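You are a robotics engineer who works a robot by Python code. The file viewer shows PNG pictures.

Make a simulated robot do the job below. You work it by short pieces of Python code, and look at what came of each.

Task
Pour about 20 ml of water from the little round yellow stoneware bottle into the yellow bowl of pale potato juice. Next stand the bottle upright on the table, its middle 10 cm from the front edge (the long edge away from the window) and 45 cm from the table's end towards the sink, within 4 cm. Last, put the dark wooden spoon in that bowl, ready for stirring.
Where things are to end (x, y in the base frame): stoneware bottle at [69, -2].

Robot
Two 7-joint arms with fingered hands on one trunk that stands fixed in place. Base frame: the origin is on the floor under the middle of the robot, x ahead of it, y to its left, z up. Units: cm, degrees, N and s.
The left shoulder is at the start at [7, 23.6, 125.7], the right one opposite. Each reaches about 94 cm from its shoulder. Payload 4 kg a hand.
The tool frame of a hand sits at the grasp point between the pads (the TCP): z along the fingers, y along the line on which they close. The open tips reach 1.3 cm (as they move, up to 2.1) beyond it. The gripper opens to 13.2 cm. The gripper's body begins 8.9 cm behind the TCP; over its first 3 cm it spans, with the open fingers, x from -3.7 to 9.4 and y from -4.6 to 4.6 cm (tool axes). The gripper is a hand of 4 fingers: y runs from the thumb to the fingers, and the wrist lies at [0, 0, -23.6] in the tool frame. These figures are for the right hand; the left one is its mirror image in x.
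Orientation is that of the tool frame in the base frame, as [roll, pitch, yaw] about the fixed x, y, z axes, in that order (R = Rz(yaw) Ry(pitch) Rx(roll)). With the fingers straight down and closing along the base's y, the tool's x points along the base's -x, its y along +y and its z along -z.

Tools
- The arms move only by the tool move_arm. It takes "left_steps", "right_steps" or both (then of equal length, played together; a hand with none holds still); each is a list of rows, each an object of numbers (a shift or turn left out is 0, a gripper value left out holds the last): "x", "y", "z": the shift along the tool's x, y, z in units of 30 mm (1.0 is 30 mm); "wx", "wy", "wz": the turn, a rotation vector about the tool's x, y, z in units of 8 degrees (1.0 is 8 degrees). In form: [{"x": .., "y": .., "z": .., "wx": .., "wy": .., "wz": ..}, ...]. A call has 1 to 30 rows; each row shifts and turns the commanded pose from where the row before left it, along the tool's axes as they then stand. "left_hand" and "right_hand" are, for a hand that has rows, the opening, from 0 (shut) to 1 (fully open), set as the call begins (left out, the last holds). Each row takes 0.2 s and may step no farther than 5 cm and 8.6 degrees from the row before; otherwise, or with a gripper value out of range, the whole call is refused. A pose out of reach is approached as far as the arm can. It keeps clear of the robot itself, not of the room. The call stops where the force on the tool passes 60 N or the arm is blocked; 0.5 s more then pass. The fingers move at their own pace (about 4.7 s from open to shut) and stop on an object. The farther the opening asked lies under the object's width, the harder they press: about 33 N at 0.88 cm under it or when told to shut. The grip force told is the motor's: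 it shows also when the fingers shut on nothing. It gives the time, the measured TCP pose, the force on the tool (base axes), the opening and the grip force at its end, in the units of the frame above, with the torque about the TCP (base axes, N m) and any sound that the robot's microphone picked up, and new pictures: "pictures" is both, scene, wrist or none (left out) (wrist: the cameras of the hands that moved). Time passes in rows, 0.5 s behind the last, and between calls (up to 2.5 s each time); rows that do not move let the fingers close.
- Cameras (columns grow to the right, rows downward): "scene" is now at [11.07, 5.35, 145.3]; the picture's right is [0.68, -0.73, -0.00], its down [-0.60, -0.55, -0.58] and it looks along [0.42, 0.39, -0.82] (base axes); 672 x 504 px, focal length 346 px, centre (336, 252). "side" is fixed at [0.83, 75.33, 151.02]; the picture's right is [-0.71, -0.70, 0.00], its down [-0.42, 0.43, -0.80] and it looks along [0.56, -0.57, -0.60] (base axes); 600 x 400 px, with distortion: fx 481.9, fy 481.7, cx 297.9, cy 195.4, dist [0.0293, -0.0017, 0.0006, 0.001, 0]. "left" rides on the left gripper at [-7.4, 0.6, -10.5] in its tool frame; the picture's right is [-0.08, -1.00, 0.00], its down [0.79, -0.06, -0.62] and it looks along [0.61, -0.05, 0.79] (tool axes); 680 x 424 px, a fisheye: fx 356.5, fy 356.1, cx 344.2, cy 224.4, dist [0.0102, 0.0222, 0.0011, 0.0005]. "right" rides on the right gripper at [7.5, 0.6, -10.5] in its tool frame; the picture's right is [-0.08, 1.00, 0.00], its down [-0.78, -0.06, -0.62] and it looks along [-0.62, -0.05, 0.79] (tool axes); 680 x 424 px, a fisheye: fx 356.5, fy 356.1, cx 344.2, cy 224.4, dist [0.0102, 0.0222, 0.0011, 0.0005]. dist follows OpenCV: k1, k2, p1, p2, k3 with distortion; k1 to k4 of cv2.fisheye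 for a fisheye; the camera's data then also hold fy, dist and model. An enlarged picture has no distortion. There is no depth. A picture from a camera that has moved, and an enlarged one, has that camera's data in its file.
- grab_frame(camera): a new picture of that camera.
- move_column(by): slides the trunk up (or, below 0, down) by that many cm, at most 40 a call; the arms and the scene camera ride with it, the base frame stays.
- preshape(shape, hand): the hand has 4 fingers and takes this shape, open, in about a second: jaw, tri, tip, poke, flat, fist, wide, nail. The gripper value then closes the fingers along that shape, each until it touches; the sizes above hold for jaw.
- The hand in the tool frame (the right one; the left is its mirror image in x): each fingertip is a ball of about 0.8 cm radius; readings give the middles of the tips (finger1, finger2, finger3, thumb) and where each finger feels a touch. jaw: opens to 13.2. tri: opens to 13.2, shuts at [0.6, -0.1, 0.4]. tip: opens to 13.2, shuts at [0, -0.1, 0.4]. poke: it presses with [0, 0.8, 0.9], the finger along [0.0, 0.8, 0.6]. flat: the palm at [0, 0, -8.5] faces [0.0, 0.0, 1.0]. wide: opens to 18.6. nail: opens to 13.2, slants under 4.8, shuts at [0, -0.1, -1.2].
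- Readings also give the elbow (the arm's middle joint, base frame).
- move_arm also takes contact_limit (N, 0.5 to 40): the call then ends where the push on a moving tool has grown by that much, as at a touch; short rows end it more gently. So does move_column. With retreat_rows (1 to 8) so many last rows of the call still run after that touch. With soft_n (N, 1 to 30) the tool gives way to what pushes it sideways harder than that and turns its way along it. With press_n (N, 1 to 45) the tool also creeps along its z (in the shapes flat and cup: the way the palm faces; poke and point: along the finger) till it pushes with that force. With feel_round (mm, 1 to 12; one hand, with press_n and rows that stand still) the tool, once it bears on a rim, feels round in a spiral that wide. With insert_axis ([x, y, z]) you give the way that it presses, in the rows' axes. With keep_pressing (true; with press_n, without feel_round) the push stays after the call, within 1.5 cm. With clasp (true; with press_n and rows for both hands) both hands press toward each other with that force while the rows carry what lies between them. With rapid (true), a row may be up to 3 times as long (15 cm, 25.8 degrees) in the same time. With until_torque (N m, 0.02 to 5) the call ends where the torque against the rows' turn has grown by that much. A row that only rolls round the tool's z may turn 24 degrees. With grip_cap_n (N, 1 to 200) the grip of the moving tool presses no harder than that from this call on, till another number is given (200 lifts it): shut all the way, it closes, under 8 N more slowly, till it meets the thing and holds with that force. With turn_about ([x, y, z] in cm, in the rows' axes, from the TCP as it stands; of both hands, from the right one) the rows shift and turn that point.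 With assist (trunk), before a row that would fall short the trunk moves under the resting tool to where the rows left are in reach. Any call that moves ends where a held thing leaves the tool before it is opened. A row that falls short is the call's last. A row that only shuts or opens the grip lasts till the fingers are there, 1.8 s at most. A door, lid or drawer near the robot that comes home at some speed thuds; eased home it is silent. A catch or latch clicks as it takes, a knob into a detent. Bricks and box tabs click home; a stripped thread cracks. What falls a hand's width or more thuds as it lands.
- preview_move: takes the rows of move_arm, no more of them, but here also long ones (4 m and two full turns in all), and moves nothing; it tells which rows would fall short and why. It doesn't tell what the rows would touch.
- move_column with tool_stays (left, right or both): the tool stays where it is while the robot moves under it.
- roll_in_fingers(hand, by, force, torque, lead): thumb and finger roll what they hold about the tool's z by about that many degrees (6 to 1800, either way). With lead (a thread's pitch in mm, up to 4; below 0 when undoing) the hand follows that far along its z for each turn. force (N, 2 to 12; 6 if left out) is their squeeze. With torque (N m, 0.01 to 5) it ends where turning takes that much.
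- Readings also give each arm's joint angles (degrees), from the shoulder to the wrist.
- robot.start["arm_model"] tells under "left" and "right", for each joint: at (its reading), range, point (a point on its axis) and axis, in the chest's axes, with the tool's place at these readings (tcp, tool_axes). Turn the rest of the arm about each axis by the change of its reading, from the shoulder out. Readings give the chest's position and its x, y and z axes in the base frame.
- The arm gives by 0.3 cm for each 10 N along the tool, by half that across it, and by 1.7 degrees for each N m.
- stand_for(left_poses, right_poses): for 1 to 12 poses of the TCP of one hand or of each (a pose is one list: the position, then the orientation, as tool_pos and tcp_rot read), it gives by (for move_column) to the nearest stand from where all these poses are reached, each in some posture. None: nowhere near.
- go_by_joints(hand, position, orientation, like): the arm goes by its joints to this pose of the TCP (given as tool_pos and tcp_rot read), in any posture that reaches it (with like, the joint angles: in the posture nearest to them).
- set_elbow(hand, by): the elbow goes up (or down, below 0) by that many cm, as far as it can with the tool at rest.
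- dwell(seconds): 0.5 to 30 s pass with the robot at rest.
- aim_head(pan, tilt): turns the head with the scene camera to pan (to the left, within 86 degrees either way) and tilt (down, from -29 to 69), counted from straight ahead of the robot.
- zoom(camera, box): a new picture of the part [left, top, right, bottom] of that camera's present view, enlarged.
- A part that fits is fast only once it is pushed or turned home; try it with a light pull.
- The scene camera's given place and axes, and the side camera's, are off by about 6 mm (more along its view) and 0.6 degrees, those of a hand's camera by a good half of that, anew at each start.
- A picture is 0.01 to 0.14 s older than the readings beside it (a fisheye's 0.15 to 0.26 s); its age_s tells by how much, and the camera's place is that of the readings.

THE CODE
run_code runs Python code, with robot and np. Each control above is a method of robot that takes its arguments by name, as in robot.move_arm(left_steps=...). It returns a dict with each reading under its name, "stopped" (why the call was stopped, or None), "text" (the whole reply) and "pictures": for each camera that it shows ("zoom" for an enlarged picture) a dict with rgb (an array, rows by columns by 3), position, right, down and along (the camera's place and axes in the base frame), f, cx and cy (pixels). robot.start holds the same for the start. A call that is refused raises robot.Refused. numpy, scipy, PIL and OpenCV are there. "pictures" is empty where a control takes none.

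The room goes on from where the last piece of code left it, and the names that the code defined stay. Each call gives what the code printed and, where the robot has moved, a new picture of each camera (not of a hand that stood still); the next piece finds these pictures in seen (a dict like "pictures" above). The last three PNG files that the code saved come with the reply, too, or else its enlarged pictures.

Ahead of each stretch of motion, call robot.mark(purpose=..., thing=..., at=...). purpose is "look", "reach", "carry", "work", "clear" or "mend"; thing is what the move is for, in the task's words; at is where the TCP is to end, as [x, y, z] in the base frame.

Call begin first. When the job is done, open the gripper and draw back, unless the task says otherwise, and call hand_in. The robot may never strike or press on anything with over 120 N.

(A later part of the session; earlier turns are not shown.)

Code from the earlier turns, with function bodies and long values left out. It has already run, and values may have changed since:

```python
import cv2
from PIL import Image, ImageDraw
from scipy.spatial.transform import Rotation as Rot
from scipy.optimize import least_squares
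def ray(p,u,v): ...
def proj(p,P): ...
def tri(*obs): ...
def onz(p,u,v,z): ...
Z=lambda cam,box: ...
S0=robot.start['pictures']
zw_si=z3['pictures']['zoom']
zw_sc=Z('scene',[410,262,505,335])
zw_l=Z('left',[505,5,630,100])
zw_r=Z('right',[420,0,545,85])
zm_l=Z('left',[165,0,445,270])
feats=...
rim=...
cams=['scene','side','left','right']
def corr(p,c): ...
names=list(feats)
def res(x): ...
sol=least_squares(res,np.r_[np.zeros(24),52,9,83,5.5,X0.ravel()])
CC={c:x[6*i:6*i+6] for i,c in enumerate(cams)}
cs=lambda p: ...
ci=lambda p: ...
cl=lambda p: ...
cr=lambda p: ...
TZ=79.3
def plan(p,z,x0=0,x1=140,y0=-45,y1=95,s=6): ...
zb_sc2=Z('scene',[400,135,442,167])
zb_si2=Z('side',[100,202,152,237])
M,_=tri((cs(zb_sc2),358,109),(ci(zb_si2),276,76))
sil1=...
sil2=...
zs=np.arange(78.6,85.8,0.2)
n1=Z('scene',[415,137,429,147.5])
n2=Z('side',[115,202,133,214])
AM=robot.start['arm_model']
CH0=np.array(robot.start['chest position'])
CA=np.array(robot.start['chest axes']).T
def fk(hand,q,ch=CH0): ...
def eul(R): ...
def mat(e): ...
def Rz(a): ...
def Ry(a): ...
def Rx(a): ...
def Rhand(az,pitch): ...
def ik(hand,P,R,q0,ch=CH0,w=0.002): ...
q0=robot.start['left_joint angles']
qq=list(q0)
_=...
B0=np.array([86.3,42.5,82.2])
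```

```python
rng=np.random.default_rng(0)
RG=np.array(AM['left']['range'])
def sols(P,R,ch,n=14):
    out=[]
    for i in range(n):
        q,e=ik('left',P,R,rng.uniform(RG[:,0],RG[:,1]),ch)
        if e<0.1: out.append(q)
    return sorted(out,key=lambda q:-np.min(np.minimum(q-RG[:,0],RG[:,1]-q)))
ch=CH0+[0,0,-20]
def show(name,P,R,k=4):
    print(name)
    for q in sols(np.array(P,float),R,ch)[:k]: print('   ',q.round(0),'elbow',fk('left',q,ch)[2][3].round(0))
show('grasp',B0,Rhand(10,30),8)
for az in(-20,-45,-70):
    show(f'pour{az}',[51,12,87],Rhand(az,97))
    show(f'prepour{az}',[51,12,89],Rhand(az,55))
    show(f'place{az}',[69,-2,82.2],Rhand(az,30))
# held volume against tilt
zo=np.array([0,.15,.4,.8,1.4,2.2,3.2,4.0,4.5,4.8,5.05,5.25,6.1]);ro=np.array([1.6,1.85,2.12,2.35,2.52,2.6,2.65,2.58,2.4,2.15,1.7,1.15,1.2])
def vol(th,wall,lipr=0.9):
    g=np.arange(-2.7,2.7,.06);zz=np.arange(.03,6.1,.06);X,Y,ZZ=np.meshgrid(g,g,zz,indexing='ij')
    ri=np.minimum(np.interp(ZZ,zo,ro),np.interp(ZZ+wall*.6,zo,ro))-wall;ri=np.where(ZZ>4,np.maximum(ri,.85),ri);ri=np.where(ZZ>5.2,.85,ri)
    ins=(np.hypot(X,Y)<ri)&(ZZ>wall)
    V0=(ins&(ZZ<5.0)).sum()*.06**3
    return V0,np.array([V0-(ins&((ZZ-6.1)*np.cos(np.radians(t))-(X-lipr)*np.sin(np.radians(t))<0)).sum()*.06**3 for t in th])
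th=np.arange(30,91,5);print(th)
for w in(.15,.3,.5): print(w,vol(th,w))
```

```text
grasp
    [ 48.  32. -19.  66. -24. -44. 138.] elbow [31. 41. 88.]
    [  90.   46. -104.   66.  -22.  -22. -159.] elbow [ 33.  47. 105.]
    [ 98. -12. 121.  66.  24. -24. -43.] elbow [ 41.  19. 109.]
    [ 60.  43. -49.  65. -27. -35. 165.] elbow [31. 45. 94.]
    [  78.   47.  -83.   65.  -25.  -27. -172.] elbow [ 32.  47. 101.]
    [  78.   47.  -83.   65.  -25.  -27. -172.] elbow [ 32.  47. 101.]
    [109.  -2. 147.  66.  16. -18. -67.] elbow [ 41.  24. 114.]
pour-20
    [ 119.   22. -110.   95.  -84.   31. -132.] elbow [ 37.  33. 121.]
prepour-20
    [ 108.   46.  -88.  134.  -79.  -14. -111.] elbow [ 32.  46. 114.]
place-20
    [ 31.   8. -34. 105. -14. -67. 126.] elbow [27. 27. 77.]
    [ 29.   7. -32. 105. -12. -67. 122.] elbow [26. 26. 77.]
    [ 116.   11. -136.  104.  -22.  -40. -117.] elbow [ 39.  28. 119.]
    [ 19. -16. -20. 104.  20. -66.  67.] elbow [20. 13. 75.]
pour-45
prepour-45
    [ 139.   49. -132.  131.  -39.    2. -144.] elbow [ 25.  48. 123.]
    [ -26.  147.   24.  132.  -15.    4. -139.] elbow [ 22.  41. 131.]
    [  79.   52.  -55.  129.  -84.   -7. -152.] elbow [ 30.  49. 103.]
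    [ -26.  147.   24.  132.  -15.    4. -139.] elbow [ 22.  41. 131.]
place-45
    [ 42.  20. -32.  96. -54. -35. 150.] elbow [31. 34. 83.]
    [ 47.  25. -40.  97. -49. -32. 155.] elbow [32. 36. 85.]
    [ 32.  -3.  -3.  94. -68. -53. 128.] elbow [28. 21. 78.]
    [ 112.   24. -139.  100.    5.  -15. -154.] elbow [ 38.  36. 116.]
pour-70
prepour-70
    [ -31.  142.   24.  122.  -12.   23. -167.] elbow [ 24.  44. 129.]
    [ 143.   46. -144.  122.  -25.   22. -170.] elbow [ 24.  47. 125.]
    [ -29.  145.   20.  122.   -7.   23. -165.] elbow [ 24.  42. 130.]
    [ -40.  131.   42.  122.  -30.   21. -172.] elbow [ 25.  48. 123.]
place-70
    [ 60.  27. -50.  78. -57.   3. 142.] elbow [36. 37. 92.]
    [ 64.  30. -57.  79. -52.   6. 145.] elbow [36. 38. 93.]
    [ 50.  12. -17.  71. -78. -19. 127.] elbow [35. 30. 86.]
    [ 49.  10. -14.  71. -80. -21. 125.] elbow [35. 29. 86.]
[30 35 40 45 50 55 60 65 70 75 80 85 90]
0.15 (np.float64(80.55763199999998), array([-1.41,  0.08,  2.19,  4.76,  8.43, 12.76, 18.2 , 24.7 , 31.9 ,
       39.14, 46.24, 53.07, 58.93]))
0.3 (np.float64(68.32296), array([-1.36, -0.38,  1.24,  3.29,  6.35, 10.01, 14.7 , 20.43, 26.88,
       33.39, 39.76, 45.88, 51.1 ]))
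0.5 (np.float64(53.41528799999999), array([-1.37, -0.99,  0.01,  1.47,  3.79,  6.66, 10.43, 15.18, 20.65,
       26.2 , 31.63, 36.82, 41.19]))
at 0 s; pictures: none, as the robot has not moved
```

```python
def family(P,R,ch,seeds=None):
    # solutions on a grid of joint 3
    out=[]
    for j3 in range(-145,30,20):
        for j7 in(-140,0,140):
            q0=np.array([60,30,j3,70,0,0,j7],float);idx=[0,1,3,4,5,6]
            def f(x):
                q=q0.copy();q[idx]=x;p,r,_=fk('left',q,ch);return np.r_[p-P,Rot.from_matrix(r@R.T).as_rotvec()*30]
            s=least_squares(f,q0[idx],bounds=(RG[idx,0],RG[idx,1]),max_nfev=40)
            if np.linalg.norm(s.fun)<.1:
                q=q0.copy();q[idx]=s.x;out.append(q);break
    return out
def showf(name,P,R,dz):
    ch=CH0+[0,0,dz];print(name,dz)
    for q in family(np.array(P,float),R,ch): print('   ',q.round(0),'elbow',fk('left',q,ch)[2][3].round(0))
showf('grasp',B0,Rhand(12,30),0)
showf('grasp',B0,Rhand(12,30),-10)
for az in(-10,-35):
    showf(f'pour{az}',[50,11,87],Rhand(az,97),0)
    showf(f'prepour{az}',[50,11,89],Rhand(az,50),0)
    showf(f'place{az}',[69,-2,82.2],Rhand(az,30),0)
```

```text
grasp 0
    [  78.   24. -145.   37.    0.  -15. -124.] elbow [ 38.  36. 116.]
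    [  73.   28. -125.   37.   -1.  -15. -143.] elbow [ 37.  38. 115.]
    [  67.   31. -105.   37.   -2.  -16. -161.] elbow [ 36.  39. 113.]
    [ 54.  30. -65.  37.  -3. -17. 165.] elbow [ 33.  38. 108.]
    [ 49.  27. -45.  37.  -4. -18. 146.] elbow [ 32.  37. 106.]
    [ 44.  22. -25.  37.  -4. -19. 127.] elbow [ 32.  35. 104.]
    [ 42.  15.  -5.  37.  -3. -20. 106.] elbow [ 32.  32. 103.]
    [ 43.   8.  15.  37.  -2. -21.  85.] elbow [ 33.  29. 103.]
grasp -10
    [  95.   32. -145.   57.   -6.  -19. -128.] elbow [ 38.  40. 116.]
    [  87.   38. -125.   57.  -10.  -21. -145.] elbow [ 36.  43. 113.]
    [  79.   41. -105.   57.  -12.  -23. -160.] elbow [ 34.  44. 109.]
    [ 59.  41. -65.  57. -14. -28. 171.] elbow [ 32.  44. 103.]
    [ 51.  36. -45.  57. -13. -31. 154.] elbow [31. 42. 99.]
    [ 44.  29. -25.  57. -11. -35. 135.] elbow [30. 39. 95.]
    [ 40.  19.  -5.  57.  -7. -37. 112.] elbow [31. 34. 93.]
    [ 41.   7.  15.  58.  -1. -39.  85.] elbow [32. 28. 92.]
pour-10 0
    [ 115.    8. -145.   98.  -38.   25. -104.] elbow [ 39.  26. 138.]
    [ 104.   18. -125.   95.  -61.   17. -114.] elbow [ 40.  32. 132.]
    [  91.   23. -105.   92.  -79.    6. -122.] elbow [ 40.  34. 125.]
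prepour-10 0
    [ 114.   15. -145.  130.  -38.  -48.  -91.] elbow [ 39.  30. 137.]
    [  98.   31. -125.  129.  -54.  -53. -102.] elbow [ 38.  39. 129.]
    [  82.   39. -105.  129.  -65.  -56. -109.] elbow [ 36.  43. 121.]
    [  65.   41.  -85.  128.  -75.  -60. -115.] elbow [ 33.  44. 114.]
    [  6.  23. -45. 130.  49. -84.  82.] elbow [13. 35. 93.]
    [ -2.  18. -25. 131.  -8. -83. 120.] elbow [ 8. 33. 92.]
    [  2.   1.  -5. 128. -81. -86. 168.] elbow [11. 24. 91.]
place-10 0
    [  91.   -3. -145.   83.  -20.  -51. -108.] elbow [ 42.  20. 124.]
    [  78.   11. -125.   83.   -7.  -56. -144.] elbow [ 40.  28. 117.]
    [ 47.  19. -85.  83.  18. -53. 154.] elbow [ 32.  32. 103.]
    [ 32.  14. -65.  82.  23. -48. 129.] elbow [26. 29. 97.]
    [ 19.   3. -45.  82.  25. -41. 105.] elbow [21. 23. 94.]
    [ 10. -12. -25.  82.  22. -34.  80.] elbow [16. 15. 93.]
pour-35 0
    [ 116.    5. -145.   98.  -40.   24. -127.] elbow [ 39.  25. 138.]
    [ 104.   16. -125.   95.  -63.   15. -138.] elbow [ 41.  30. 132.]
    [  91.   21. -105.   91.  -81.    4. -145.] elbow [ 41.  33. 125.]
prepour-35 0
    [ 109.   41. -145.  129.  -11.  -35. -154.] elbow [ 34.  45. 132.]
    [  95.   51. -125.  129.  -24.  -36. -161.] elbow [ 31.  49. 126.]
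    [  79.   56. -105.  129.  -33.  -38. -165.] elbow [ 28.  51. 121.]
    [  62.   57.  -85.  128.  -41.  -39. -169.] elbow [ 26.  51. 116.]
    [ -5. -22.  -5. 128.  42. -92.  10.] elbow [ 7. 10. 93.]
place-35 0
    [  87.   13. -145.   83.   18.  -30. -155.] elbow [ 41.  29. 122.]
    [  65.   27. -105.   83.    5.  -25.  172.] elbow [ 36.  37. 111.]
    [ 52.  28. -85.  83.  -2. -25. 157.] elbow [ 32.  37. 106.]
    [ 39.  25. -65.  83.  -8. -26. 142.] elbow [ 29.  36. 101.]
    [ 27.  18. -45.  83. -15. -28. 126.] elbow [24. 32. 97.]
    [ 18.   6. -25.  82. -21. -33. 107.] elbow [21. 26. 94.]
    [ 13. -10.  -5.  82. -25. -39.  84.] elbow [18. 17. 93.]
at 0 s; pictures: none, as the robot has not moved
```

```python
ST={'r':robot.start}
def pose(hand='left'):
    r=ST['r'];return np.array(r[hand+'_tool_pos'],float),mat(r[hand+'_tcp_rot'])
def rows_from(poses,start=None,hand='left'):
    P,R=start if start is not None else pose(hand);rows=[]
    for P2,R2 in poses:
        d=R.T@(np.array(P2)-P)/3;w=np.degrees(Rot.from_matrix(R.T@R2).as_rotvec())/8
        rows.append(dict(zip(['x','y','z','wx','wy','wz'],[round(float(v),5) for v in np.r_[d,w]])));P,R=np.array(P2),R2
    return rows
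def ease(n):
    t=np.arange(1,n+1)/n;return t*t*(3-2*t)
def slerp(R1,R2,s): return R1@Rot.from_rotvec(Rot.from_matrix(R1.T@R2).as_rotvec()*s).as_matrix()
def line(a,b,n,smooth=True):
    return [(a[0]+(np.array(b[0])-a[0])*s,slerp(a[1],b[1],s)) for s in (ease(n) if smooth else np.arange(1,n+1)/n)]
def rep(r):
    ST['r']=r
    print('\n'.join(l for l in r['text'].split('\n') if not l.startswith(('right_','chest axes','head'))))
    return r
RG0=Rhand(12,32)
PG=np.array([86.3,42.5,82.6])-RG0[:,2]*1.1
PRE=PG-RG0[:,2]*11+[0,0,2.5]
print(PG,PRE)
qp,e=ik('left',PRE,RG0,[90,35,-130,70,-10,-20,-140]);print(qp,e)
for s in np.linspace(0,1,11):
    q=np.array(q0)*(1-s)+qp*s;p,R,pts=fk('left',q);print(p.round(0),R[:,2],'elbow',pts[3].round(0),'wrist',pts[5].round(0))
print(robot.preview_move(left_steps=rows_from(line(pose(),(PRE,RG0),14,False)+[(PG,RG0)]))['text'])
```

```text
[85.39 42.31 83.18] [76.26 40.37 91.51]
[  96.94   49.23 -133.73   86.37   -9.5   -35.41 -142.03] 0.00039635209608401584
[ 49.  45. 125.] [ 0.01  0.   -1.  ] elbow [ 19.  42. 153.] wrist [ 49.  45. 149.]
[ 46.  58. 124.] [ 0.15  0.04 -0.99] elbow [ 13.  47. 151.] wrist [ 43.  57. 147.]
[ 42.  67. 118.] [ 0.24  0.06 -0.97] elbow [  8.  52. 146.] wrist [ 37.  65. 141.]
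[ 41.  72. 110.] [ 0.31  0.06 -0.95] elbow [  6.  55. 141.] wrist [ 33.  70. 132.]
[ 41.  73. 100.] [ 0.36  0.05 -0.93] elbow [  5.  57. 134.] wrist [ 33.  71. 122.]
[45. 70. 91.] [ 0.41  0.04 -0.91] elbow [  7.  58. 128.] wrist [ 35.  69. 113.]
[51. 64. 85.] [ 0.47  0.04 -0.88] elbow [ 11.  58. 124.] wrist [ 40.  63. 106.]
[58. 57. 82.] [ 0.53  0.05 -0.85] elbow [ 16.  57. 121.] wrist [ 45.  56. 102.]
[65. 50. 82.] [ 0.62  0.08 -0.78] elbow [ 22.  55. 121.] wrist [ 50.  48. 101.]
[71. 44. 85.] [ 0.72  0.13 -0.68] elbow [ 27.  52. 123.] wrist [ 54.  41. 102.]
[76. 40. 92.] [ 0.83  0.18 -0.53] elbow [ 31.  48. 127.] wrist [ 57.  36. 104.]
left hand would fall short: row 14, 15 (row 14: joint 1, 2 at its end (1 is at the shoulder); short by 1.3 cm and 2.0 degrees; another posture of the arm reaches the last pose; with assist the robot looks for a place from which the rows are in reach)
left fingertips at the last pose, as now bent (base frame): [[85.3, 49.9, 85.0], [84.1, 49.6, 83.0], [82.9, 49.4, 81.1], [87.1, 34.9, 83.0]]
at 0 s; pictures: scene, side
```

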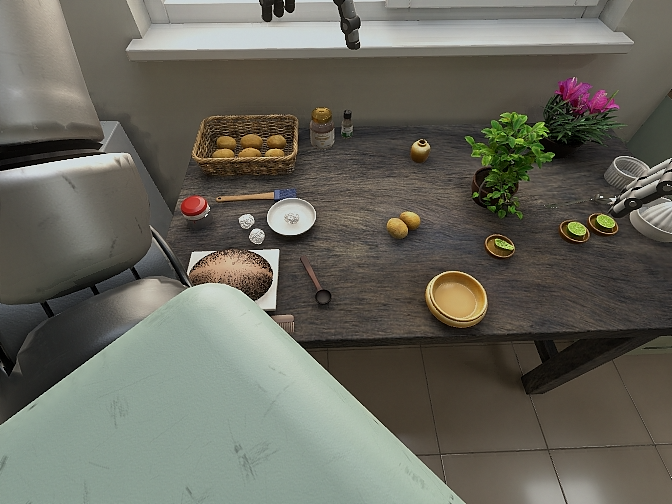

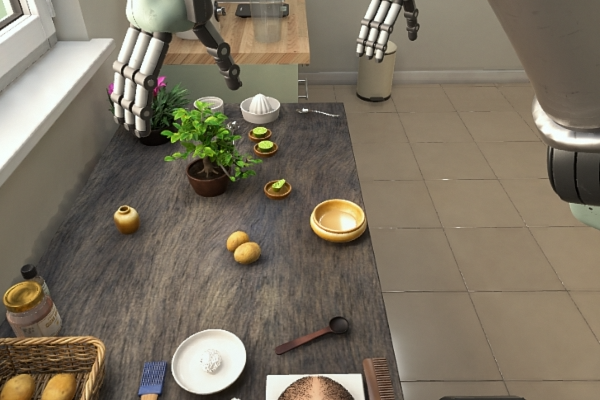

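```python
liq={'scene':(cs(zw_sc),[(177,235),(190,190),(232,151),(290,138),(350,148),(410,185),(450,235),(468,295),(452,348),(405,383)]),
'side':(ci(zw_si),[(183,205),(205,168),(270,143),(330,151),(380,178),(400,220)]),
'left':(cl(zw_l),[(305,285),(355,300),(372,345),(355,405),(300,467),(225,498),(180,483)]),
'right':(cr(zw_r),[(157,290),(185,185),(260,95),(360,54),(440,85),(481,180),(455,295),(380,387),(270,432),(190,393)])}
def f(x): return np.array([np.linalg.norm(onz(p,u,v,x[2])[:2]-x[:2])-x[3] for p,pts in liq.values() for u,v in pts])
s=least_squares(f,[52.4,9.9,81,4]);print(s.x,s.fun)
L0=s.x
base_sc=Z('scene',[415,266,500,330]);base_r=Z('right',[430,0,540,75])
Image.fromarray(base_sc['rgb']).save('w1.png');Image.fromarray(base_r['rgb']).save('w2.png')
```

```text
[52.47  9.88 81.7   4.3 ] [ 0.   -0.01 -0.02 -0.06 -0.08 -0.16 -0.14  0.    0.06  0.03 -0.07 -0.06
  0.07 -0.05 -0.02  0.02  0.    0.08  0.13  0.11 -0.03 -0.02  0.02 -0.03
 -0.08 -0.11 -0.02  0.01  0.1   0.1   0.04  0.14  0.04]
at 0 s; pictures: w1.png, w2.png
```

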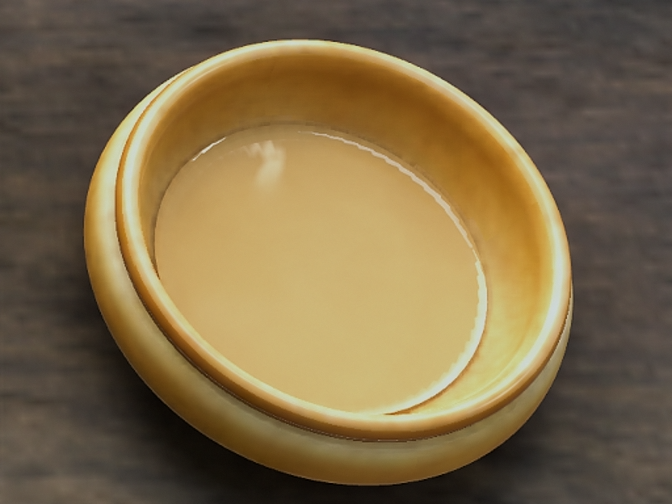

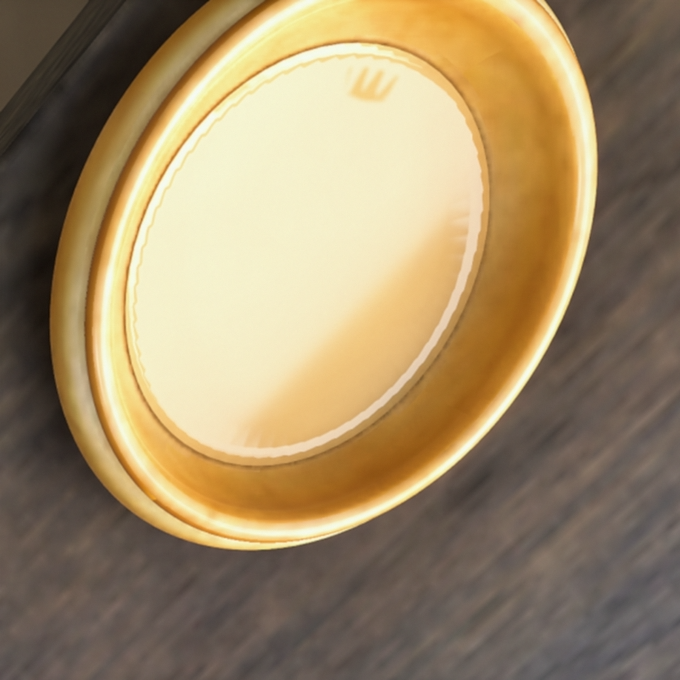

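```python
base_si=Z('side',[303,193,373,245])
W1=np.array([69.,38.8,99.]);R1=Rhand(12,38)
q1,e=ik('left',W1,R1,[105,50,-135,95,-10,-30,-140]);print(q1,e)
for s in np.linspace(0,1,7):
    q=np.array(q0)*(1-s)+q1*s;p,R,pts=fk('left',q);print(p.round(0),'elbow',pts[3].round(0))
robot.mark(purpose='reach',thing='little round yellow stoneware bottle',at=[float(v) for v in PG])
try:
    r=rep(robot.go_by_joints(hand='left',position=W1.tolist(),orientation=eul(R1).tolist(),like=q1.tolist()))
except robot.Refused as ex: print('refused',ex)
```

```text
[ 115.01   57.99 -135.91  106.24  -30.53  -36.09 -132.99] 0.00046293605121174643
[ 49.  45. 125.] elbow [ 19.  42. 153.]
[ 42.  63. 121.] elbow [  9.  50. 149.]
[ 38.  70. 109.] elbow [  3.  55. 140.]
[43. 65. 96.] elbow [  5.  58. 130.]
[53. 54. 89.] elbow [ 11.  58. 125.]
[63. 44. 91.] elbow [ 20.  56. 125.]
[69. 39. 99.] elbow [ 26.  52. 132.]
time: 5.6
left_tool_pos: [69.15, 38.99, 98.75]
left_tcp_rot: [179.8, 51.8, -167.9]
left_ft_force: [0.3, 0.1, 0.2]
left_wrist_torque: [-0.01, 0.02, -0.01]
left_grip_width: 13.19
left_finger_force: 0.0
left_shape: jaw
left_fingertips: [[-2.26, 7.37, 0.53], [-0.01, 7.46, 0.46], [2.31, 7.37, 0.52], [0.03, -7.62, 0.39]]
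left_joint angles: [113.3, 59.3, -132.7, 106.9, -32.3, -37.2, -133.7]
left_elbow: [25.7, 52.28, 131.39]
trunk travel left (down, up): [-73.7, 20.3]
chest position: [0.47, 0.04, 125.76]
at 6 s; pictures: scene, left, side, 030_zoom.png
```

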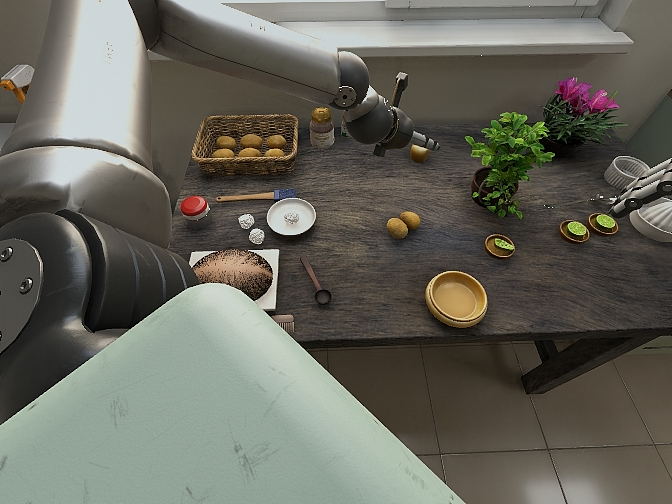

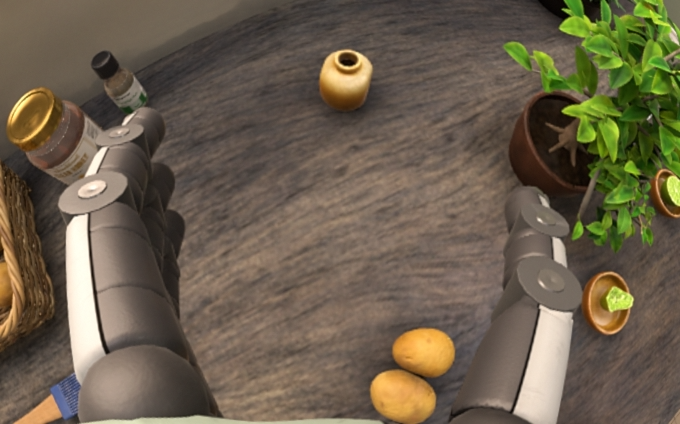

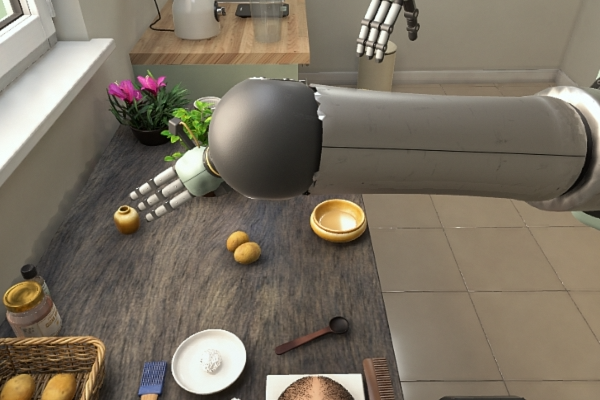

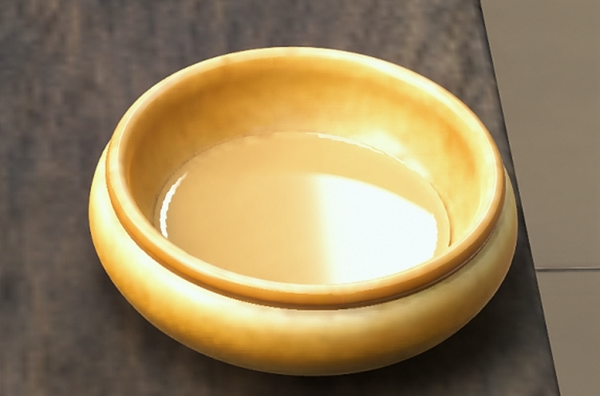

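```python
S1=dict(seen);P1=pose()
a1=Z('left',[305,40,385,120])
a2=Z('scene',[340,65,460,170]);a3=Z('side',[110,110,250,240])
def tips(r=None):
    r=r or ST['r'];P=np.array(r['left_tool_pos']);R=mat(r['left_tcp_rot']);return P+np.array(r['left_fingertips'])@R.T
def draw(p,pts,f,rad=None,col=(255,0,0)):
    im=np.ascontiguousarray(p['rgb']).copy()
    for P,uv in zip(pts,proj(p,pts)):
        rr=2 if rad is None else int(rad*p['f']/((P-p['position'])@p['along']))
        cv2.circle(im,(int(round(uv[0])),int(round(uv[1]))),rr,col,1)
    Image.fromarray(im).save(f)
draw(a1,[M,[M[0],M[1],79.4]],'a1.png');draw(cs(a2),tips(),'a2.png',.8);draw(ci(a3),tips(),'a3.png',.8)
```

```text
at 6 s; pictures: a1.png, a2.png, a3.png
```

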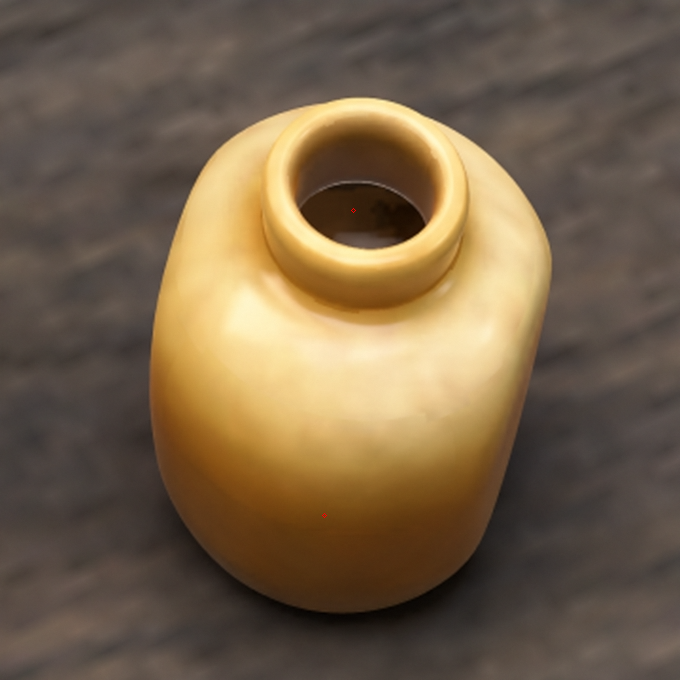

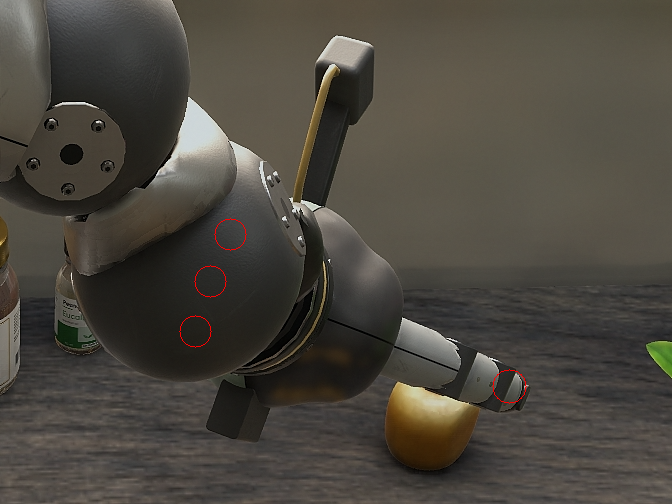

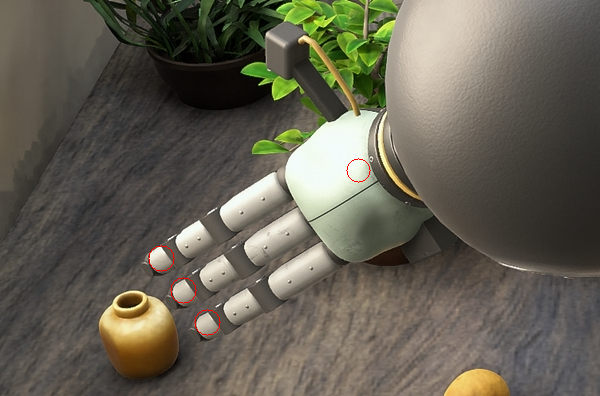

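```python
RL0=np.array([S0['left'][k] for k in('right','down','along')]).T
def corrL(p,c):
    Rp=np.array([p[k] for k in('right','down','along')]).T@RL0.T
    return corr(p,np.r_[Rp@c[:3],Rp@c[3:]])
feats['mouth']=[('scene',zb_sc2,358,109),('side',zb_si2,276,76),('left',a1,366,178)]
feats['dish'].append(('left',S1['left'],607.5,303))
feats['pot1'].append(('left',S1['left'],403,396))
T1=tips()
known=[('side',a3,160,260,T1[0]),('side',a3,183,292,T1[1]),('side',a3,207,324,T1[2]),('scene',a2,510,391,T1[3])]
def cc(c,p,C): return corrL(p,C[c]) if c=='left' else corr(p,C[c])
def res(x):
    C={c:x[6*i:6*i+6] for i,c in enumerate(cams)}
    r=[]
    for c in cams:
        s=1 if c in('scene','side') else .6
        r+=list(C[c][:3]/(0.4*s))+list(C[c][3:]/(0.4*s))
    B=x[24:28];X=x[28:].reshape(-1,3)
    for n,P in zip(names,X):
        for c,p,u,v in feats[n]:
            o,d=ray(cc(c,p,C),u,v); r+=list(np.cross(P-o,d)/0.08)
    for c,p,u,v,P in known:
        o,d=ray(cc(c,p,C),u,v); r+=list(np.cross(P-o,d)/0.2)
    for c,(p,pts) in rim.items():
        for u,v in pts:
            P=onz(cc(c,p,C),u,v,B[2]); r.append((np.linalg.norm(P[:2]-B[:2])-B[3])/0.12)
    return np.array(r)
sol=least_squares(res,sol.x)
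x=sol.x;CC={c:x[6*i:6*i+6] for i,c in enumerate(cams)}
cl=lambda p:corrL(p,CC['left'])
print(sol.cost,CC);print('bowl',x[24:28]);FX=dict(zip(names,x[28:].reshape(-1,3)));print(FX)
M=FX['mouth']
sil=[(275,113),(220,145),(190,195),(165,280),(151,370),(155,450),(180,520),(240,580),(300,608),(345,613),(400,605),(450,578),(480,540),(505,470),(528,380),(545,300),(551,260),(535,205),(495,155)]
zs=np.arange(78.6,85.8,0.3)
rr=np.array([[np.linalg.norm(onz(cl(a1),u,v,z)[:2]-M[:2]) for z in zs] for u,v in sil])
print(np.c_[zs,rr[:9].min(0),rr[9:].min(0)].T)
```

```text
19.123002914983136 {'scene': array([-0.35,  0.04,  0.57, -0.1 , -0.38, -0.01]), 'side': array([ 0.22, -0.43, -0.22,  0.23, -0.19, -0.02]), 'left': array([-0.07,  0.13,  0.11, -0.08,  0.21,  0.14]), 'right': array([ 0.21,  0.05, -0.19,  0.07,  0.08, -0.24])}
bowl [52.49  9.96 83.88  5.49]
{'sp_bowl': array([34.53, 30.76, 81.12]), 'sp_end': array([39.14, 42.02, 80.26]), 'mouth': array([86.37, 42.49, 85.59]), 'lime1': array([88.47, -1.17, 82.23]), 'lime2': array([95.58, -5.41, 82.22]), 'dish': array([71.96,  9.89, 81.33]), 'tsp_end': array([92.74,  7.54, 80.29]), 'tsp2_end': array([ 88.36, -32.71,  79.39]), 'corner': array([ 93.61, -40.76,  79.37]), 'ball': array([44.67, 51.26, 81.7 ]), 'ball1': array([36.68, 59.04, 81.06]), 'ball2': array([35.53, 53.63, 80.92]), 'hole': array([36.89, 70.62, 80.68]), 'pl1': array([36.33, 46.57, 81.32]), 'pl2': array([25.63, 35.88, 81.24]), 'br1': array([52.88, 58.6 , 80.76]), 'pot1': array([59.7 , 30.39, 81.71])}
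[[78.6  78.9  79.2  79.5  79.8  80.1  80.4  80.7  81.   81.3  81.6  81.9
  82.2  82.5  82.8  83.1  83.4  83.7  84.   84.3  84.6  84.9  85.2  85.5
  85.8 ]
 [ 1.37  1.55  1.73  1.92  2.09  2.24  2.4   2.47  2.5   2.55  2.53  2.51
   2.51  2.52  2.44  2.38  2.34  2.32  2.26  2.16  2.    1.79  1.58  1.4
   1.25]
 [ 1.39  1.57  1.75  1.93  2.12  2.3   2.36  2.34  2.35  2.37  2.41  2.47
   2.42  2.4   2.39  2.41  2.45  2.43  2.4   2.33  2.13  1.96  1.8   1.66
   1.56]]
at 6 s; pictures: none, as the robot has not moved
```

```python
TZ=79.5
RG0=Rhand(12,36);GC=np.array([86.35,42.5,82.5])
PG=GC-RG0[:,2]*1.25
BW=np.array([52.49,9.94,83.88])
chk=[(PG,RG0),(PG+[-2,0,7],RG0),(np.array([62,25,92.]),Rhand(-5,36)),(np.array([51,11,90.]),Rhand(-20,55)),(np.array([50,11,88.]),Rhand(-20,108)),(np.array([51,11,90.]),Rhand(-20,45)),(np.array([66,0,89.]),Rhand(-20,36)),(np.array([68,-1.7,83.2]),Rhand(-20,36))]
print(robot.preview_move(left_steps=rows_from(chk))['text'])
pre=PG-RG0[:,2]*3+[0,0,.4]
r=rep(robot.move_arm(left_steps=rows_from(line(pose(),(pre,RG0),11)),left_hand=0.66))
```

```text
every row is in reach
left fingertips at the last pose, as now bent (base frame): [[71.9, 4.4, 85.1], [70.7, 4.9, 83.2], [69.4, 5.4, 81.3], [65.4, -9.1, 83.3]]
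time: 9.0
left_tool_pos: [82.9, 41.41, 85.74]
left_tcp_rot: [-179.6, 54.4, -167.9]
left_ft_force: [-0.2, 0.1, 0.4]
left_wrist_torque: [0.01, -0.02, -0.02]
left_grip_width: 8.71
left_finger_force: 0.1
left_shape: jaw
left_fingertips: [[-2.28, 5.13, 0.62], [-0.03, 5.06, 0.6], [2.37, 5.14, 0.55], [0.06, -5.35, 0.37]]
left_joint angles: [84.3, 38.6, -125.4, 60.9, -10.7, -21.6, -143.1]
left_elbow: [35.73, 43.17, 121.16]
left joints allow a turn about the tool's z of: [40.0, -360.0]
trunk travel left (down, up): [-73.7, 20.3]
chest position: [0.54, 0.16, 125.76]
at 9 s; pictures: scene, left, side
```

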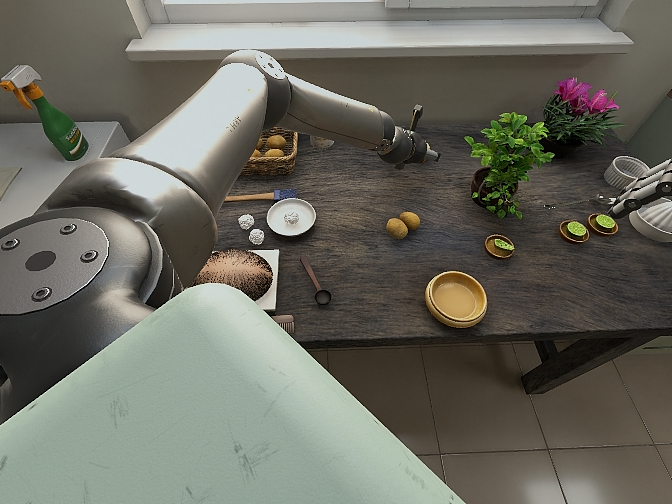

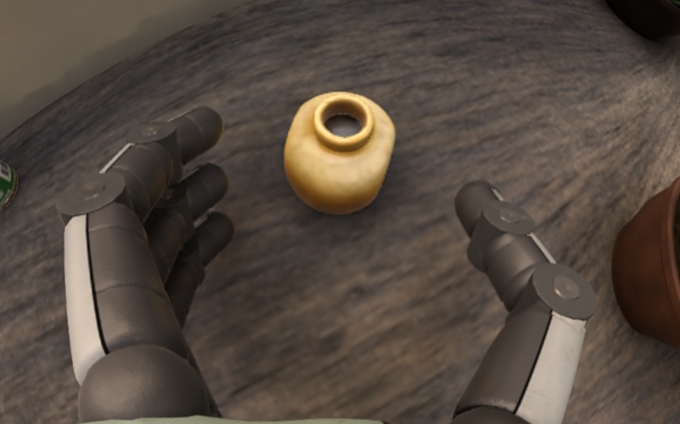

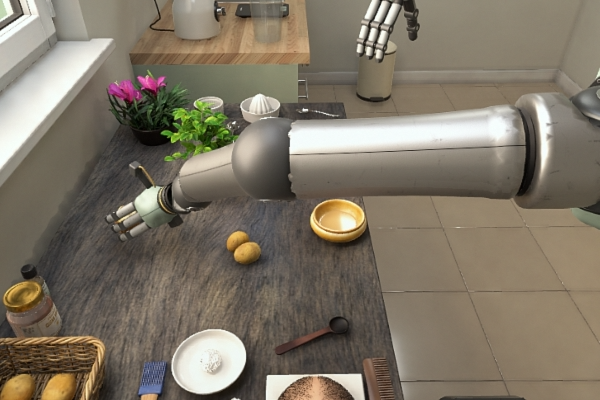

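```python
a4=Z('left',[265,78,415,228])
draw(cl(a4),[M,[M[0],M[1],79.5]],'a4.png')
print(proj(cl(seen['left']),tips()))
print(tri((cl(a1),366,178),(cl(seen['left']),343,117),(cs(zb_sc2),358,109),(ci(zb_si2),276,76)))
```

```text
[[206.16 130.57]
 [214.92 184.78]
 [220.64 233.54]
 [482.09 207.09]]
(array([86.41, 42.48, 85.57]), [0.03, 0.04, 0.05, 0.03])
at 9 s; pictures: a4.png
```

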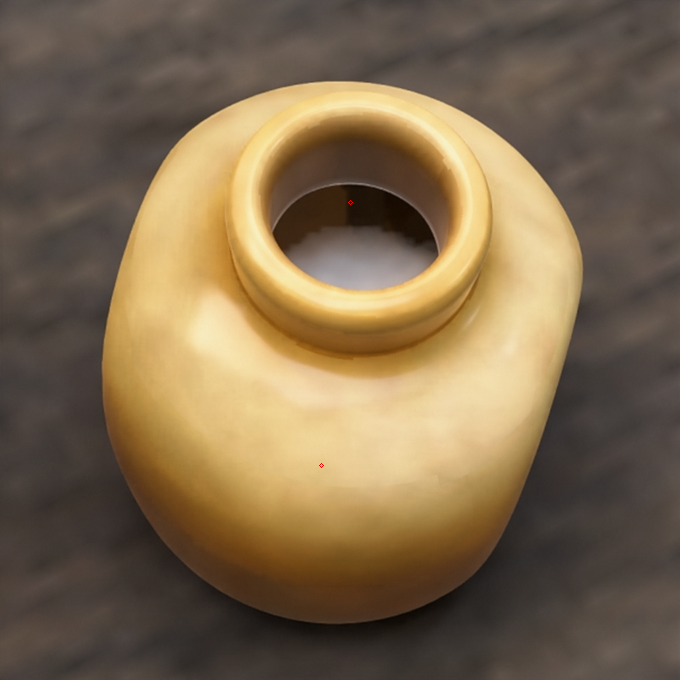

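```python
M=np.array([86.41,42.45,85.6])
ims=[plan(cl(a),83.6,82.4,90.4,38.5,46.5,60) for a in(a1,a4)]
for im in ims:
    cv2.circle(im,(240,243),int(2.65*60),(255,0,0),1);cv2.circle(im,(240,243),2,(255,0,0),1)
Image.fromarray(np.hstack(ims)).save('pl.png')
```

```text
at 9 s; pictures: pl.png
```

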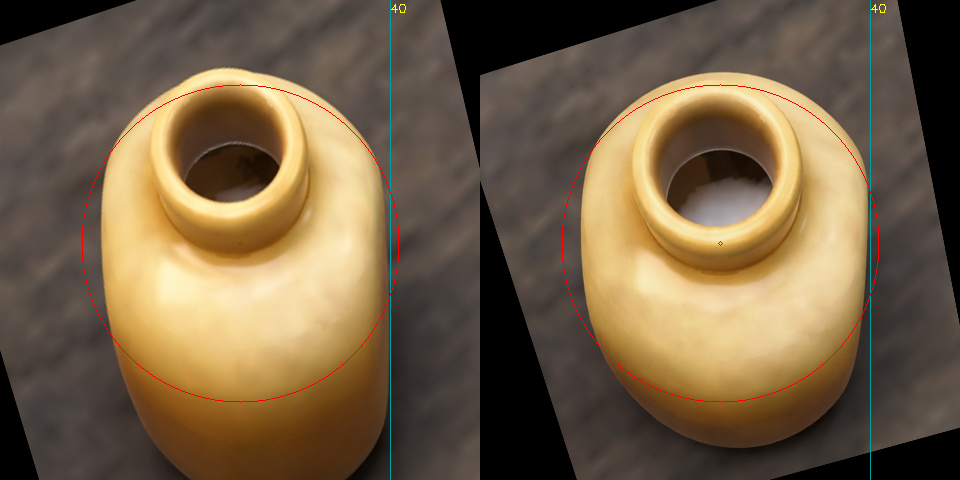

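```python
RG0=Rhand(2,36);GC=np.array([86.4,42.4,82.55])
PG=GC-RG0@np.array([0,-.11,.5])
rows=rows_from(line(pose(),(PG,RG0),6))
pv=robot.preview_move(left_steps=rows)['text'];print(pv)
if pv.startswith('every'):
    robot.mark(purpose='reach',thing='little round yellow stoneware bottle',at=PG.tolist())
    r=rep(robot.move_arm(left_steps=rows,left_hand=0.55,contact_limit=8))
    if r['stopped'] is None:
        r=rep(robot.move_arm(left_steps=[{}]*3,left_hand=0.0,grip_cap_n=16))
```

```text
every row is in reach
left fingertips at the last pose, as now bent (base frame): [[87.7, 47.8, 84.3], [86.3, 47.7, 82.4], [85.0, 47.7, 80.6], [86.5, 37.3, 82.5]]
time: 11.2
left_tool_pos: [85.97, 42.62, 82.93]
left_tcp_rot: [179.4, 53.9, -178.5]
left_ft_force: [-1.7, 0.1, 6.8]
left_wrist_torque: [0.3, 0.07, 0.09]
left_grip_width: 7.21
left_finger_force: 0.1
left_shape: jaw
left_fingertips: [[-2.3, 4.44, 0.49], [-0.03, 4.44, 0.53], [2.33, 4.42, 0.52], [0.04, -4.47, 0.38]]
left_touch: [-, -, [2.85, 4.63, 1.39], -]
left_joint angles: [76.8, 31.7, -127.2, 39.1, -1.8, -2.3, -148.1]
left_elbow: [36.84, 39.62, 117.0]
left joints allow a turn about the tool's z of: [40.0, -360.0]
trunk travel left (down, up): [-73.7, 20.3]
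chest position: [0.32, 0.1, 125.8]
time: 14.1
left_tool_pos: [86.2, 42.76, 83.04]
left_tcp_rot: [179.2, 54.0, -178.7]
left_ft_force: [1.0, 1.9, 5.8]
left_mean force: [-1.3, 1.39, 5.86]
left_wrist_torque: [0.27, 0.09, 0.02]
left_grip_width: 4.27
left_finger_force: 16.0
left_shape: jaw
left_fingertips: [[-2.24, 1.93, 0.54], [0.02, 2.36, 0.63], [2.3, 3.48, 0.47], [0.03, -3.45, 0.33]]
left_touch: [[-1.9, 1.52, 0.37], [0.07, 1.87, 0.52], [2.82, 3.59, 1.41], [0.05, -2.62, 0.41]]
left_joint angles: [76.8, 31.6, -127.2, 38.6, -1.8, -2.1, -148.2]
left_elbow: [36.37, 39.64, 116.96]
left joints allow a turn about the tool's z of: [40.0, -360.0]
trunk travel left (down, up): [-73.7, 20.3]
chest position: [0.43, 0.11, 125.7]
at 14 s; pictures: scene, left, side
```

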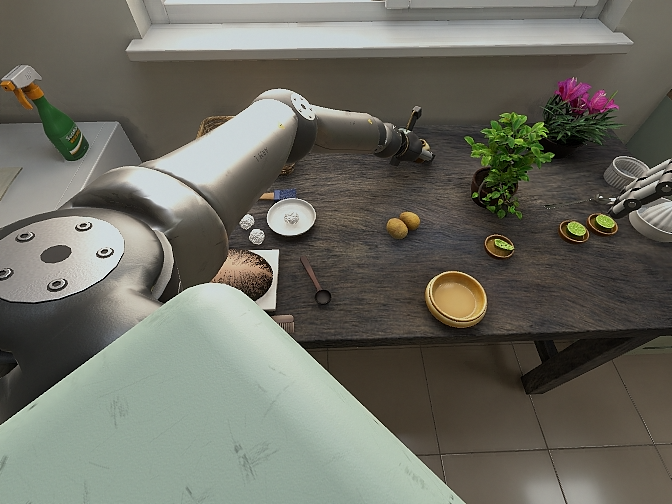

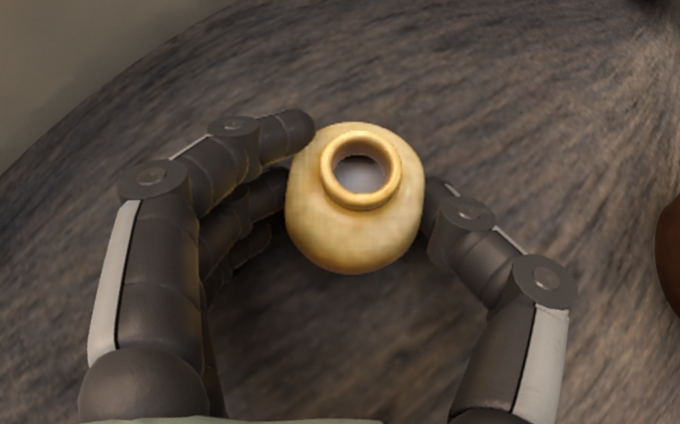

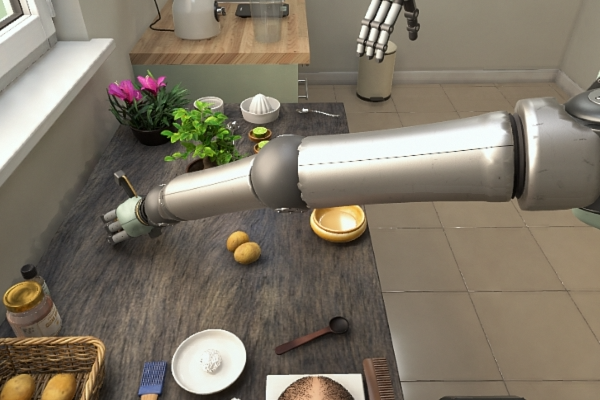

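```python
def apply(ps,rows):
    P,R=ps;P=np.array(P,float)
    for w in rows:
        P=P+R@np.array([w.get(k,0) for k in'xyz'])*3
        R=R@Rot.from_rotvec(np.radians(np.array([w.get(k,0) for k in('wx','wy','wz')])*8)).as_matrix()
    return P,R
c=apply((W1,R1),rows_from(line(P1,(pre,Rhand(12,36)),11),start=P1));c=apply(c,rows)
print('commanded',c[0],eul(c[1]));ST['c']=c
g0=Z('left',[270,110,440,280]);Pg0=pose()
def go(poses,**kw):
    rw=rows_from(poses,start=ST['c']);r=rep(robot.move_arm(left_steps=rw,**kw))
    ST['c']=apply(ST['c'],rw) if r['stopped'] is None else pose()
    print('cmd',ST['c'][0],eul(ST['c'][1]),'stopped',r['stopped']);return r
def pv(poses):
    t=robot.preview_move(left_steps=rows_from(poses,start=ST['c']))['text'];print(t);return t.startswith('every')
TZ=79.85
robot.mark(purpose='carry',thing='little round yellow stoneware bottle',at=[50.5,10.8,90.0])
r=go(line(c,(c[0]+[-.3,-.1,3],c[1]),6))
g1=Z('left',[270,110,440,280])
Image.fromarray(np.hstack([g0['rgb'],g1['rgb']])).save('g.png')
```

```text
commanded [85.98 42.6  82.79] [ 179.87   53.78 -178.13]
time: 15.8
left_tool_pos: [85.81, 42.42, 85.74]
left_tcp_rot: [-179.9, 53.9, -178.1]
left_ft_force: [-0.4, -0.1, -1.5]
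left_wrist_torque: [0.01, 0.0, 0.0]
left_grip_width: 4.13
left_finger_force: 15.8
left_shape: jaw
left_fingertips: [[-2.31, 1.81, 0.49], [0.02, 2.36, 0.63], [2.33, 3.11, 0.48], [0.03, -3.45, 0.33]]
left_touch: [[-1.89, 1.53, 0.31], [-0.03, 1.94, 0.48], -, [0.01, -2.71, 0.39]]
left_joint angles: [82.1, 35.7, -127.7, 47.9, -4.2, -5.1, -148.8]
left_elbow: [36.09, 41.65, 119.73]
left joints allow a turn about the tool's z of: [40.0, -360.0]
trunk travel left (down, up): [-73.7, 20.3]
chest position: [0.55, 0.16, 125.75]
cmd [85.68 42.5  85.79] [ 179.87   53.78 -178.13] stopped None
at 16 s; pictures: scene, left, side, g.png
```

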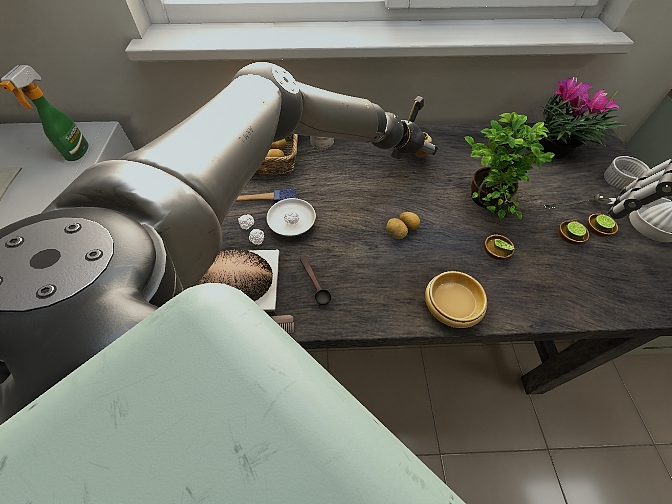

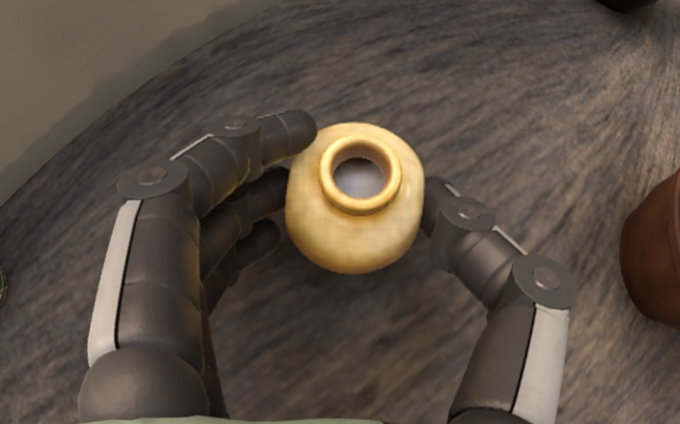

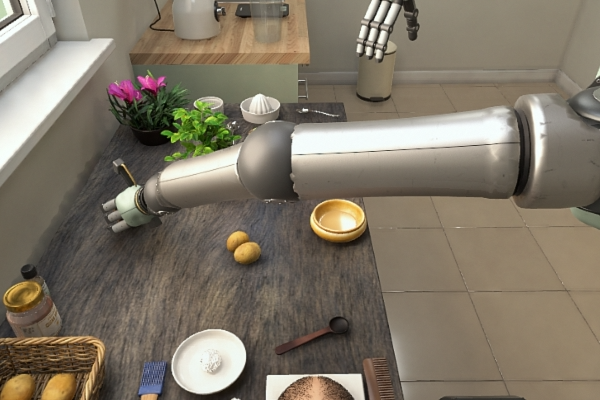

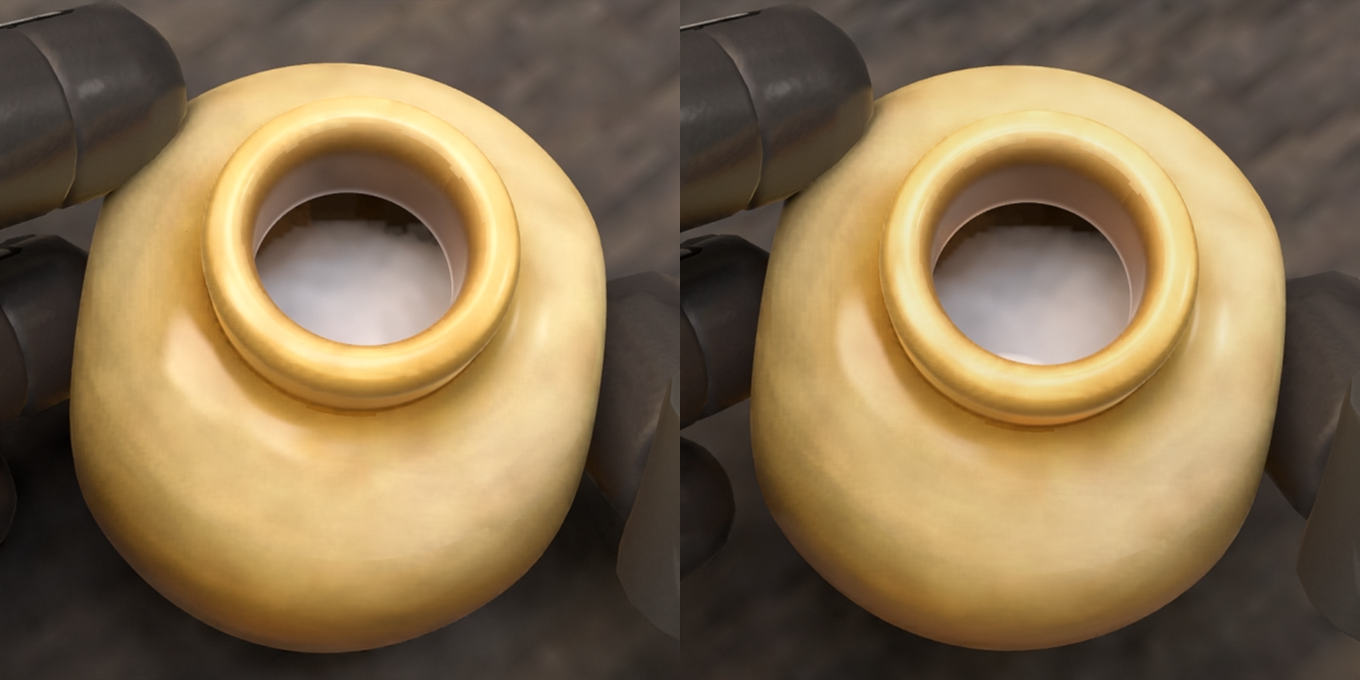

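```python
r=rep(robot.dwell(seconds=2))
g2=Z('left',[270,110,440,280])
Image.fromarray(np.hstack([g1['rgb'],g2['rgb']])).save('g.png')
```

```text
time: 17.8
left_tool_pos: [85.81, 42.44, 85.75]
left_tcp_rot: [-179.9, 53.9, -178.1]
left_ft_force: [-0.1, 0.1, -0.8]
left_mean force: [0.22, 0.09, -1.1]
left_wrist_torque: [-0.03, 0.02, -0.04]
left_grip_width: 4.13
left_finger_force: 15.8
left_shape: jaw
left_fingertips: [[-2.31, 1.81, 0.49], [0.02, 2.36, 0.63], [2.33, 3.11, 0.48], [0.03, -3.45, 0.33]]
left_touch: [[-1.84, 1.48, 0.25], [0.01, 1.9, 0.47], -, [-0.03, -2.69, 0.41]]
left_joint angles: [82.1, 35.7, -127.7, 47.9, -4.2, -5.1, -148.8]
left_elbow: [36.09, 41.65, 119.73]
trunk travel left (down, up): [-73.7, 20.3]
chest position: [0.54, 0.17, 125.75]
at 18 s; pictures: scene, side, g.png
```

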